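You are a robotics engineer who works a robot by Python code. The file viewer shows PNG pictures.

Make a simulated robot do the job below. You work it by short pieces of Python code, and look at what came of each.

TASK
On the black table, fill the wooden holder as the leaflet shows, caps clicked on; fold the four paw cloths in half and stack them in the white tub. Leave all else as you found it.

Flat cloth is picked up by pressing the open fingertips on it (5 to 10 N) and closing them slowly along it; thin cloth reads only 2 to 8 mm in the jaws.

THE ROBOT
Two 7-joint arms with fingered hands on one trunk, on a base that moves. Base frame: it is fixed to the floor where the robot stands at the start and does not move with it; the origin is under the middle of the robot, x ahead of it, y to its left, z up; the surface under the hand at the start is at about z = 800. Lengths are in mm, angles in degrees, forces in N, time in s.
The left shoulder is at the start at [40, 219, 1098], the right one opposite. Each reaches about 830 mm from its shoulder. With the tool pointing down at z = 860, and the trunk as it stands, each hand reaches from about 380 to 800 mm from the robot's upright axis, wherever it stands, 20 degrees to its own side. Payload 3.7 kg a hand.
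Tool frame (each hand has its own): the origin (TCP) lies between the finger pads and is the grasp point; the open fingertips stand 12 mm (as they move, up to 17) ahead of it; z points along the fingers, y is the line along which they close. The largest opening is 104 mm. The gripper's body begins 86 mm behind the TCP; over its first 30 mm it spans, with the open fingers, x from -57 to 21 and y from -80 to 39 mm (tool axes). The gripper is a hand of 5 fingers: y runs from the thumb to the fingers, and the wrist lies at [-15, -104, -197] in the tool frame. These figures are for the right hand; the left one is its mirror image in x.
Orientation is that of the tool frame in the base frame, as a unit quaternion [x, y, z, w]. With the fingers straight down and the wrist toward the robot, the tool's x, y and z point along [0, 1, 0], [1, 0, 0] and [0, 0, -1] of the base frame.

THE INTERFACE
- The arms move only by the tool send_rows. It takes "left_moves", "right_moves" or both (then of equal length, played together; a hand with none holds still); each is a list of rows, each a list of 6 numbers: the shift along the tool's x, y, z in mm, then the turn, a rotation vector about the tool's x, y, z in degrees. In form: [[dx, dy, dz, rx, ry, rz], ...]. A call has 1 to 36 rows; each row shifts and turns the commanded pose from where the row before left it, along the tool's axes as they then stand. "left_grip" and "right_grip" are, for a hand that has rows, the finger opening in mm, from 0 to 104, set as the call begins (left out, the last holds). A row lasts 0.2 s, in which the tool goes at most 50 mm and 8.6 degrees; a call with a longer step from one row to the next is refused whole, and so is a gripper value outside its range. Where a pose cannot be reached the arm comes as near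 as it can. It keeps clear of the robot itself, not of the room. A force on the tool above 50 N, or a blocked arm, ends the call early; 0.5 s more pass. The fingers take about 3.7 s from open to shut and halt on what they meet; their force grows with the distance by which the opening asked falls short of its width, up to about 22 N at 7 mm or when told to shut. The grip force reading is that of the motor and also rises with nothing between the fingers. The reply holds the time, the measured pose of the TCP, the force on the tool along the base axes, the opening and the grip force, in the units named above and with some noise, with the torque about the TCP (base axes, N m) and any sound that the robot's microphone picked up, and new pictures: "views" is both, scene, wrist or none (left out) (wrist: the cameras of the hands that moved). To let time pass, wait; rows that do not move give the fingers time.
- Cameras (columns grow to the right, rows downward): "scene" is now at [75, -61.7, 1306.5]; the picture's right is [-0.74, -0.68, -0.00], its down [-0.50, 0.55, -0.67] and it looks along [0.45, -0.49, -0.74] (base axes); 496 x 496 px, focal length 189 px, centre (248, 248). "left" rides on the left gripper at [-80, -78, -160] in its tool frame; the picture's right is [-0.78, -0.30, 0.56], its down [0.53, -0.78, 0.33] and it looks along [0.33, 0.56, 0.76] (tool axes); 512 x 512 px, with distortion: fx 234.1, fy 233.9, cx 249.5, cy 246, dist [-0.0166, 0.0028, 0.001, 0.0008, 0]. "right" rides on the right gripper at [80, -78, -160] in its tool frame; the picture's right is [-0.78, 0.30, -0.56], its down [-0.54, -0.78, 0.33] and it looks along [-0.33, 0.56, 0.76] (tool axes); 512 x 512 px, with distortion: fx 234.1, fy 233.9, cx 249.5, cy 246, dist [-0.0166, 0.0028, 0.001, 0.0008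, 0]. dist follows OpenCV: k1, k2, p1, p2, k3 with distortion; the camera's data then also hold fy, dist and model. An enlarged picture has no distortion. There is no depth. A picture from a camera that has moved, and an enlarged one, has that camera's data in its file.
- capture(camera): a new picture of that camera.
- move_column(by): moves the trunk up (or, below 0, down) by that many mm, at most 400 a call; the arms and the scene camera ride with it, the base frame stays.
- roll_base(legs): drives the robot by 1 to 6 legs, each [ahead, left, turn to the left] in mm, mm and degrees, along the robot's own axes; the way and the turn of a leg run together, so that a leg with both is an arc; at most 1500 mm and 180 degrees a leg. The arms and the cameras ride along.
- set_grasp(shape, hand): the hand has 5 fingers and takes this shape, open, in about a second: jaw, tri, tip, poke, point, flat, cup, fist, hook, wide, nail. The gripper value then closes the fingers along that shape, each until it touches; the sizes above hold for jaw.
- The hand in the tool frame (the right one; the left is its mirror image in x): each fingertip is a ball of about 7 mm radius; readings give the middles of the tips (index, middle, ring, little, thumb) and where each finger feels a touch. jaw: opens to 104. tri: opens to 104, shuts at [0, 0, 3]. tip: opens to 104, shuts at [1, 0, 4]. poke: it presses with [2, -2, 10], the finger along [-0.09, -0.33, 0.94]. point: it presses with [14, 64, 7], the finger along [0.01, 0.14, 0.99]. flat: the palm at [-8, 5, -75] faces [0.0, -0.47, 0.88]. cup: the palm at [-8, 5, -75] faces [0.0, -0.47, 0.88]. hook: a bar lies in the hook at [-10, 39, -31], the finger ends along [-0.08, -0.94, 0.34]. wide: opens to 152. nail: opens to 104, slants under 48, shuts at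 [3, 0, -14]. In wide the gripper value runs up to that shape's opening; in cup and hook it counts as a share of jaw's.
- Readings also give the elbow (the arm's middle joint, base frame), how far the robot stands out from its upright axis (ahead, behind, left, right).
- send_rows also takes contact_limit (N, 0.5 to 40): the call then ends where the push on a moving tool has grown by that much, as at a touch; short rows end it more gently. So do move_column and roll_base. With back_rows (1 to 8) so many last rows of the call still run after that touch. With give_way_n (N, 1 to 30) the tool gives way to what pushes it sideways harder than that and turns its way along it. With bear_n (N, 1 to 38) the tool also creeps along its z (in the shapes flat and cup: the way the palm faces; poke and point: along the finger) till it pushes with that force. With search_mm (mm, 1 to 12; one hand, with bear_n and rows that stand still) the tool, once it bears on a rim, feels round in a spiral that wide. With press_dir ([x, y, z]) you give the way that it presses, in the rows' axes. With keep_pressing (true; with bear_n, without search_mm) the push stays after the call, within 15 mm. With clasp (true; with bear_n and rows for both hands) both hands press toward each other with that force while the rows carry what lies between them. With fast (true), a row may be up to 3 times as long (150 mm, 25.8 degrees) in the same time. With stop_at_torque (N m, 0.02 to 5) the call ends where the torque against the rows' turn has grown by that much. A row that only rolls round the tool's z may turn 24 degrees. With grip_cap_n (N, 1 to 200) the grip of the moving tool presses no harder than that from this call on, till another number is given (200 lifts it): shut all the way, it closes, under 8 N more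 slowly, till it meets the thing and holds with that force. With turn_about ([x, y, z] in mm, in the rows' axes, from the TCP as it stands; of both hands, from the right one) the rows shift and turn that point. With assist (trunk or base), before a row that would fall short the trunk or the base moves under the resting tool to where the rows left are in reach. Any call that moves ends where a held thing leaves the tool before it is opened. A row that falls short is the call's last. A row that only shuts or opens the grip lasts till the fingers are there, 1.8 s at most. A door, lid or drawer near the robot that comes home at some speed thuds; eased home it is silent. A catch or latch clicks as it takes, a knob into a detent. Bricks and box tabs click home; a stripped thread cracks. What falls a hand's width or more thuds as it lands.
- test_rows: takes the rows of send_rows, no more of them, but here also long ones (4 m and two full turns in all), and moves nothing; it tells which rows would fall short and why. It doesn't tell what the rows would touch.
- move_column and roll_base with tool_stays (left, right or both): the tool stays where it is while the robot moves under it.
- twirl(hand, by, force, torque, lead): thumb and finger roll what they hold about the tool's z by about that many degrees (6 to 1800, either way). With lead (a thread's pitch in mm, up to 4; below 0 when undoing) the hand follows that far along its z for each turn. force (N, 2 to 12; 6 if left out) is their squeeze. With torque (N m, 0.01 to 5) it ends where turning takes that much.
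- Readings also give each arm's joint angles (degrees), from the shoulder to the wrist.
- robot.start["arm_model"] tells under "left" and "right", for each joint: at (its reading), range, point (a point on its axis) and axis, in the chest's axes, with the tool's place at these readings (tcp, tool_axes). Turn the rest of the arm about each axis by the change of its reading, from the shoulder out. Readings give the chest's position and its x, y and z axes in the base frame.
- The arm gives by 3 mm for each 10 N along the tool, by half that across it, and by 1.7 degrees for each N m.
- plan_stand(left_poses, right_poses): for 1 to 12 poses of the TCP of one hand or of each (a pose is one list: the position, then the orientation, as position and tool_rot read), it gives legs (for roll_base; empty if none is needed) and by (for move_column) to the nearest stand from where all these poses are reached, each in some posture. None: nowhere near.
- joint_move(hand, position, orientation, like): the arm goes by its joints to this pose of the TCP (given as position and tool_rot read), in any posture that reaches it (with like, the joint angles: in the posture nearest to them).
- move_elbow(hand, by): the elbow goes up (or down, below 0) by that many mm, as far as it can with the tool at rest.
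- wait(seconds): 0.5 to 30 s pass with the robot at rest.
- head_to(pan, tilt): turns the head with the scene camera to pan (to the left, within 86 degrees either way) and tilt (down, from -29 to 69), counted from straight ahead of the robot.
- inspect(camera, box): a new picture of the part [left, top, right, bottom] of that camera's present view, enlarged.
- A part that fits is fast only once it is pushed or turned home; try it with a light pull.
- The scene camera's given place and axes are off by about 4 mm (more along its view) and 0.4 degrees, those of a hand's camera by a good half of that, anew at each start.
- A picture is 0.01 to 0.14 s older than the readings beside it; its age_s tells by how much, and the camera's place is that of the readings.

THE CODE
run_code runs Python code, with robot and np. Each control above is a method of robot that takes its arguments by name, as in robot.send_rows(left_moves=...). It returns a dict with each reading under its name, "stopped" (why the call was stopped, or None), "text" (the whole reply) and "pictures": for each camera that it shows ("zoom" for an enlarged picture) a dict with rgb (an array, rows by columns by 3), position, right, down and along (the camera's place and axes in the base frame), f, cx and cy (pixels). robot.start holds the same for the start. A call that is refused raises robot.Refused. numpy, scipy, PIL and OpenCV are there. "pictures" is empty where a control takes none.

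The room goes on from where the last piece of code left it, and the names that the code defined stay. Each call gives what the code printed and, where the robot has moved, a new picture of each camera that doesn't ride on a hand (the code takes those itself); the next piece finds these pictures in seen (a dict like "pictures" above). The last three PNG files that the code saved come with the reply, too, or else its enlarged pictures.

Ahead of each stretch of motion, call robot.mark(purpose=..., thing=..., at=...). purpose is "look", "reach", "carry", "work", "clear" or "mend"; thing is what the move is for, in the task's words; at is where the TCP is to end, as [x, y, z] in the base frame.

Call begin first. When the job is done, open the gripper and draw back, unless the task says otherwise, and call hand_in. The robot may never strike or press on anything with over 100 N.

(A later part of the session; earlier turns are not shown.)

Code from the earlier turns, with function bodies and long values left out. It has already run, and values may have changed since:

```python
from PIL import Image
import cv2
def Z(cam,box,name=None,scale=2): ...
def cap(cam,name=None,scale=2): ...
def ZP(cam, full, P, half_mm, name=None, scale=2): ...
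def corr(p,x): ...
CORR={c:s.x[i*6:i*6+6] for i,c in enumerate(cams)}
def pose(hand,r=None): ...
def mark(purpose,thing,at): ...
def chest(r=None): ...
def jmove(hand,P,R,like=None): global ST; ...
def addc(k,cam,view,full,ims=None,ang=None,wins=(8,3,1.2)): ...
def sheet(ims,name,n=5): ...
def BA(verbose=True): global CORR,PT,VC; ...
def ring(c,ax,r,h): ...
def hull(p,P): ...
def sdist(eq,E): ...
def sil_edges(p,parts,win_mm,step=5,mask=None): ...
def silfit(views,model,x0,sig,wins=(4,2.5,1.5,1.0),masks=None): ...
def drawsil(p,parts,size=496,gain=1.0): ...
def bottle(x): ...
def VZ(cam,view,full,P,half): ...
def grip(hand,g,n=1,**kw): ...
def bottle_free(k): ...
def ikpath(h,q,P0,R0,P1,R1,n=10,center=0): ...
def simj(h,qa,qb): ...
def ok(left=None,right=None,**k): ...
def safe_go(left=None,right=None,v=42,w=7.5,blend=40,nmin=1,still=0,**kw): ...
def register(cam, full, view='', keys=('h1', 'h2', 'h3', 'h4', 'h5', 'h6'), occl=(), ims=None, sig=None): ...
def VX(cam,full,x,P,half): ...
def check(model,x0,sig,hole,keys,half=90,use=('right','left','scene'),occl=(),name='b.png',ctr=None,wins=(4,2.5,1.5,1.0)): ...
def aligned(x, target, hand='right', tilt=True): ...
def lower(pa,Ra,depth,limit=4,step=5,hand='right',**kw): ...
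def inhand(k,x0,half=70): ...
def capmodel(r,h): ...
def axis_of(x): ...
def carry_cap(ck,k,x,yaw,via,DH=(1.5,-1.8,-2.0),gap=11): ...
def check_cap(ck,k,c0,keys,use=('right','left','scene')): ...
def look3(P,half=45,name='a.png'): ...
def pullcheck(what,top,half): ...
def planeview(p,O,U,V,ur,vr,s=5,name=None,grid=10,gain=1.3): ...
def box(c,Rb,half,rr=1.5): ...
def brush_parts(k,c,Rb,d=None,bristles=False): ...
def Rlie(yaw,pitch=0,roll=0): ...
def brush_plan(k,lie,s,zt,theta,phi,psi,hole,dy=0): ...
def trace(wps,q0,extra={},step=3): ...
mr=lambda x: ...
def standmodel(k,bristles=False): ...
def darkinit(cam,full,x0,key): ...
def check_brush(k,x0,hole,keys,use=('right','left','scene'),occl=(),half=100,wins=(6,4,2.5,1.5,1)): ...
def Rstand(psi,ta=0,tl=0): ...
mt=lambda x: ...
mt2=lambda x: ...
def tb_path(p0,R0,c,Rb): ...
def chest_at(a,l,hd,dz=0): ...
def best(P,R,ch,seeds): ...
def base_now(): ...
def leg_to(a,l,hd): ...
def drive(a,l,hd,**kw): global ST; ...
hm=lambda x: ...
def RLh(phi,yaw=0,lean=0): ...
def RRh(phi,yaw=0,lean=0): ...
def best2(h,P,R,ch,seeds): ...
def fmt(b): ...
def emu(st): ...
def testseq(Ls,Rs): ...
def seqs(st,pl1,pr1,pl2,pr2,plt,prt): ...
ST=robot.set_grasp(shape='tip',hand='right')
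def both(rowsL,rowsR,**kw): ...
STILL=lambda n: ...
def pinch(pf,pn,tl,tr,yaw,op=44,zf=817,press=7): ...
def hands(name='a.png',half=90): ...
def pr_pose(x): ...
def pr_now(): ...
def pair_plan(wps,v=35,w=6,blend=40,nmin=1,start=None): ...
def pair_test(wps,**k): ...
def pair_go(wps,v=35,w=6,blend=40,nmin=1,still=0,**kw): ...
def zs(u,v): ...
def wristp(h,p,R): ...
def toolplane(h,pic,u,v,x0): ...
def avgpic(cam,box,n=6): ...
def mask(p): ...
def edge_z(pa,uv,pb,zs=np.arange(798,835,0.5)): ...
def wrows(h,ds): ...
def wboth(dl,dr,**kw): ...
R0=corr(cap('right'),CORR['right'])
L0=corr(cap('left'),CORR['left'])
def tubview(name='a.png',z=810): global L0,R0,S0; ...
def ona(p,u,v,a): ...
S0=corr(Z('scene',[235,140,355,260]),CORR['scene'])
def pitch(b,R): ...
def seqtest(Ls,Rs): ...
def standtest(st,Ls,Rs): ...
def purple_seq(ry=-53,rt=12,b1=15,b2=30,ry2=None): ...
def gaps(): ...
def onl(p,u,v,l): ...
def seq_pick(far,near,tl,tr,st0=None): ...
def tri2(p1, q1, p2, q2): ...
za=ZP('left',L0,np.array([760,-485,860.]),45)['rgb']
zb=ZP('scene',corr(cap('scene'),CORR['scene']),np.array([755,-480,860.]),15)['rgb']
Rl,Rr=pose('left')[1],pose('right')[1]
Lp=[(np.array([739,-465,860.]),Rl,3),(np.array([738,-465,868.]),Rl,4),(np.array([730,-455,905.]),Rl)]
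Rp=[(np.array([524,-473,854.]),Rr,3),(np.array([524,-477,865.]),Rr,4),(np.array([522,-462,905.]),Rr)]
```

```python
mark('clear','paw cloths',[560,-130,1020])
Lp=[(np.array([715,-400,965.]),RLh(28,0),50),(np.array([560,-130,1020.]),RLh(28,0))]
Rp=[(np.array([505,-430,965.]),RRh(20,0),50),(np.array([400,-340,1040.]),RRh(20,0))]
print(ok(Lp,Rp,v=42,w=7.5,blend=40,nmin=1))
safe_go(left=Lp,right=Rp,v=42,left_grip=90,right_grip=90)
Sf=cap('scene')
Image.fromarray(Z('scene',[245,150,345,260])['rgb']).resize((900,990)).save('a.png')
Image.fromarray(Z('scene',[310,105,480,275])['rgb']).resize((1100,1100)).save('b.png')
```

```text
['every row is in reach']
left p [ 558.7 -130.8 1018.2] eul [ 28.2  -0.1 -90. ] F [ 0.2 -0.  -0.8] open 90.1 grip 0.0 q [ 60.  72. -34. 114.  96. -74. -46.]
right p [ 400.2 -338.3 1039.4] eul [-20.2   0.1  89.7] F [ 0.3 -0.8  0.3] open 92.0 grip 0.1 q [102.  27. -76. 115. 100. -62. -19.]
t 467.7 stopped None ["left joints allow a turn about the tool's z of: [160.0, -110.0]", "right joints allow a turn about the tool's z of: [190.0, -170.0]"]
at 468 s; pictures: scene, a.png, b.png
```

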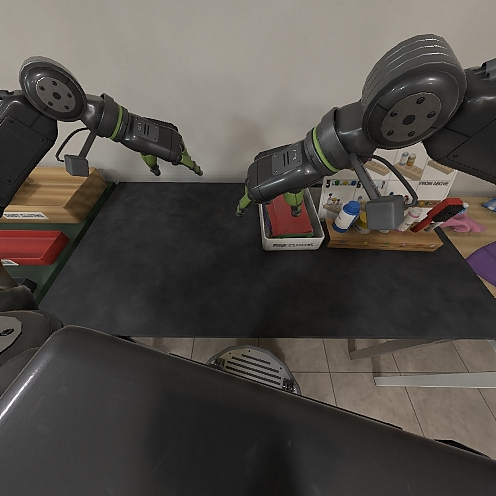

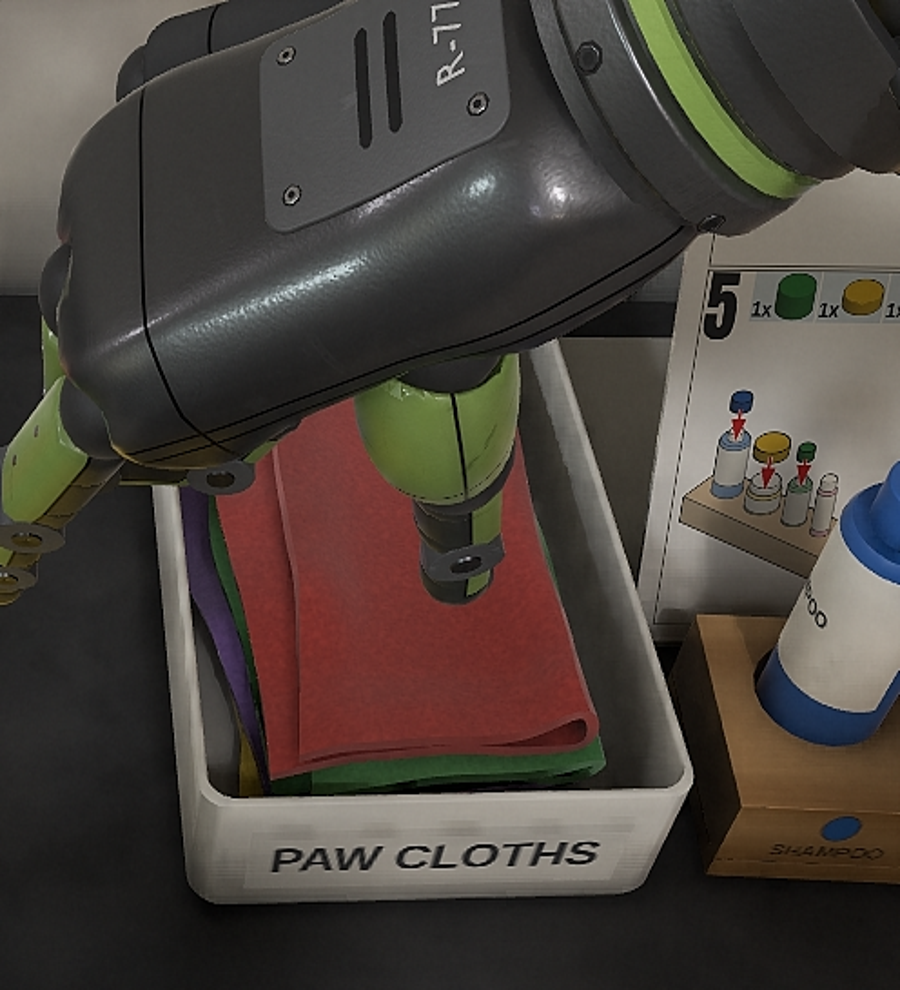

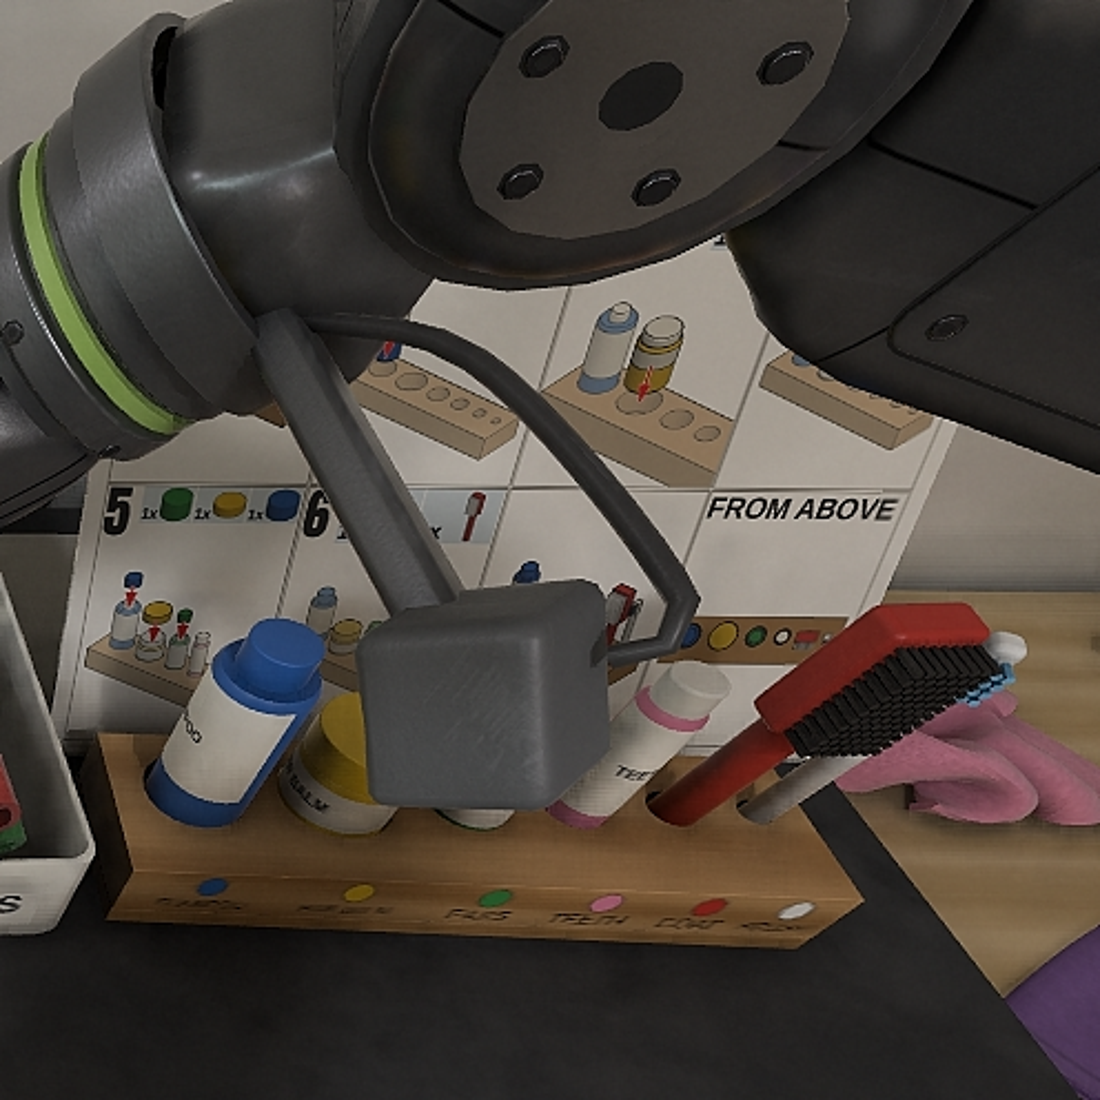

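```python
Lf=corr(cap('left'),CORR['left']); Rf=corr(cap('right'),CORR['right'])
z1=ZP('left',Lf,np.array([560,-640,880.]),70)
Image.fromarray(np.clip(cv2.resize(z1['rgb'],(1000,1000)).astype(float)*1.3,0,255).astype(np.uint8)).save('a.png')
Image.fromarray(np.hstack([Lf['rgb'],Rf['rgb']])).resize((1536,768)).save('b.png')
```

```text
at 468 s; pictures: a.png, b.png
```

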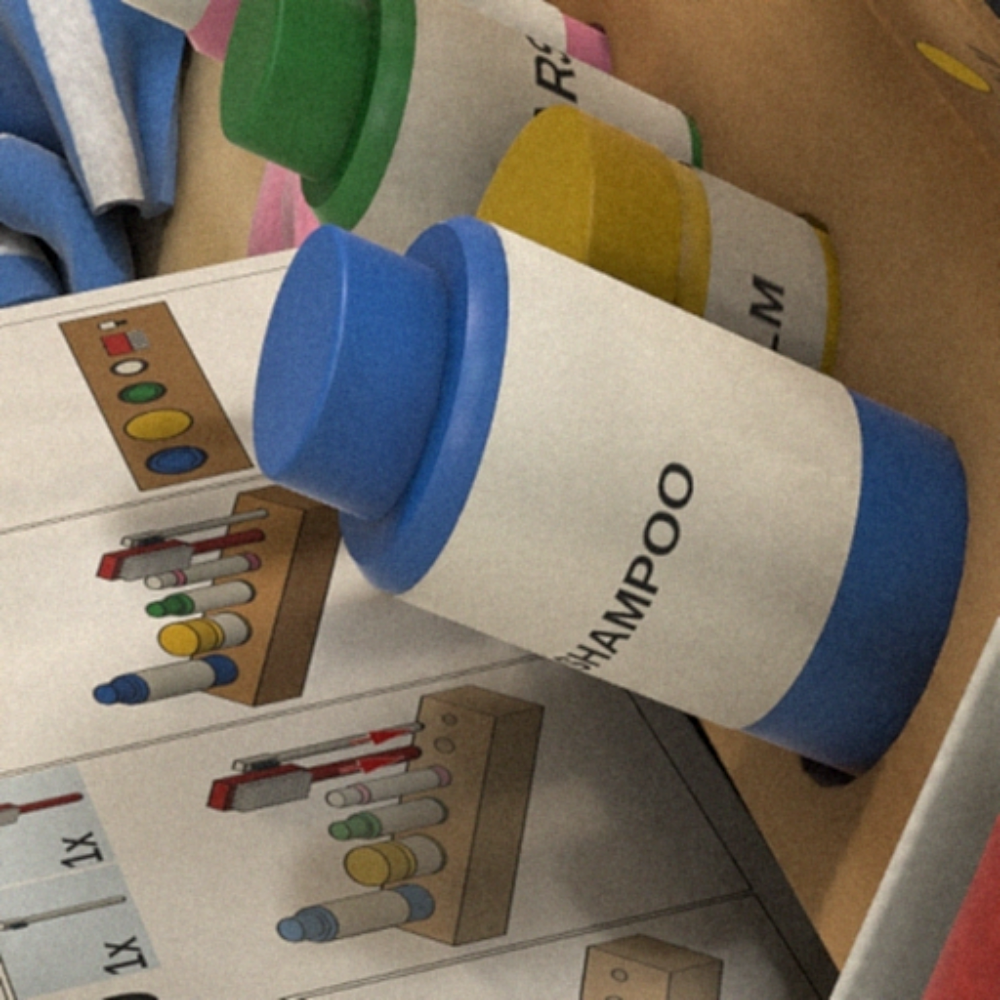

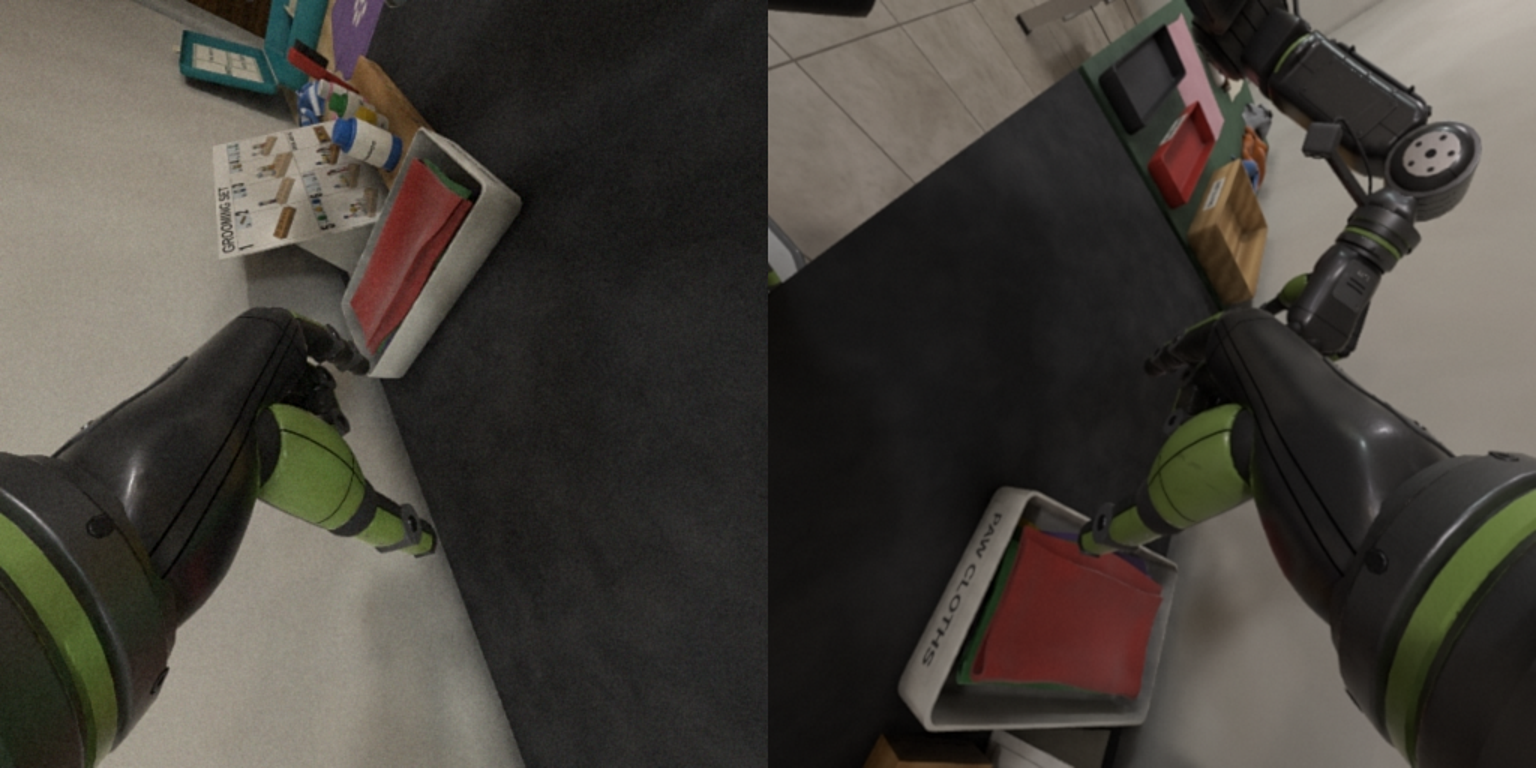

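Request:
hand_in()

```text
Handed in.
```

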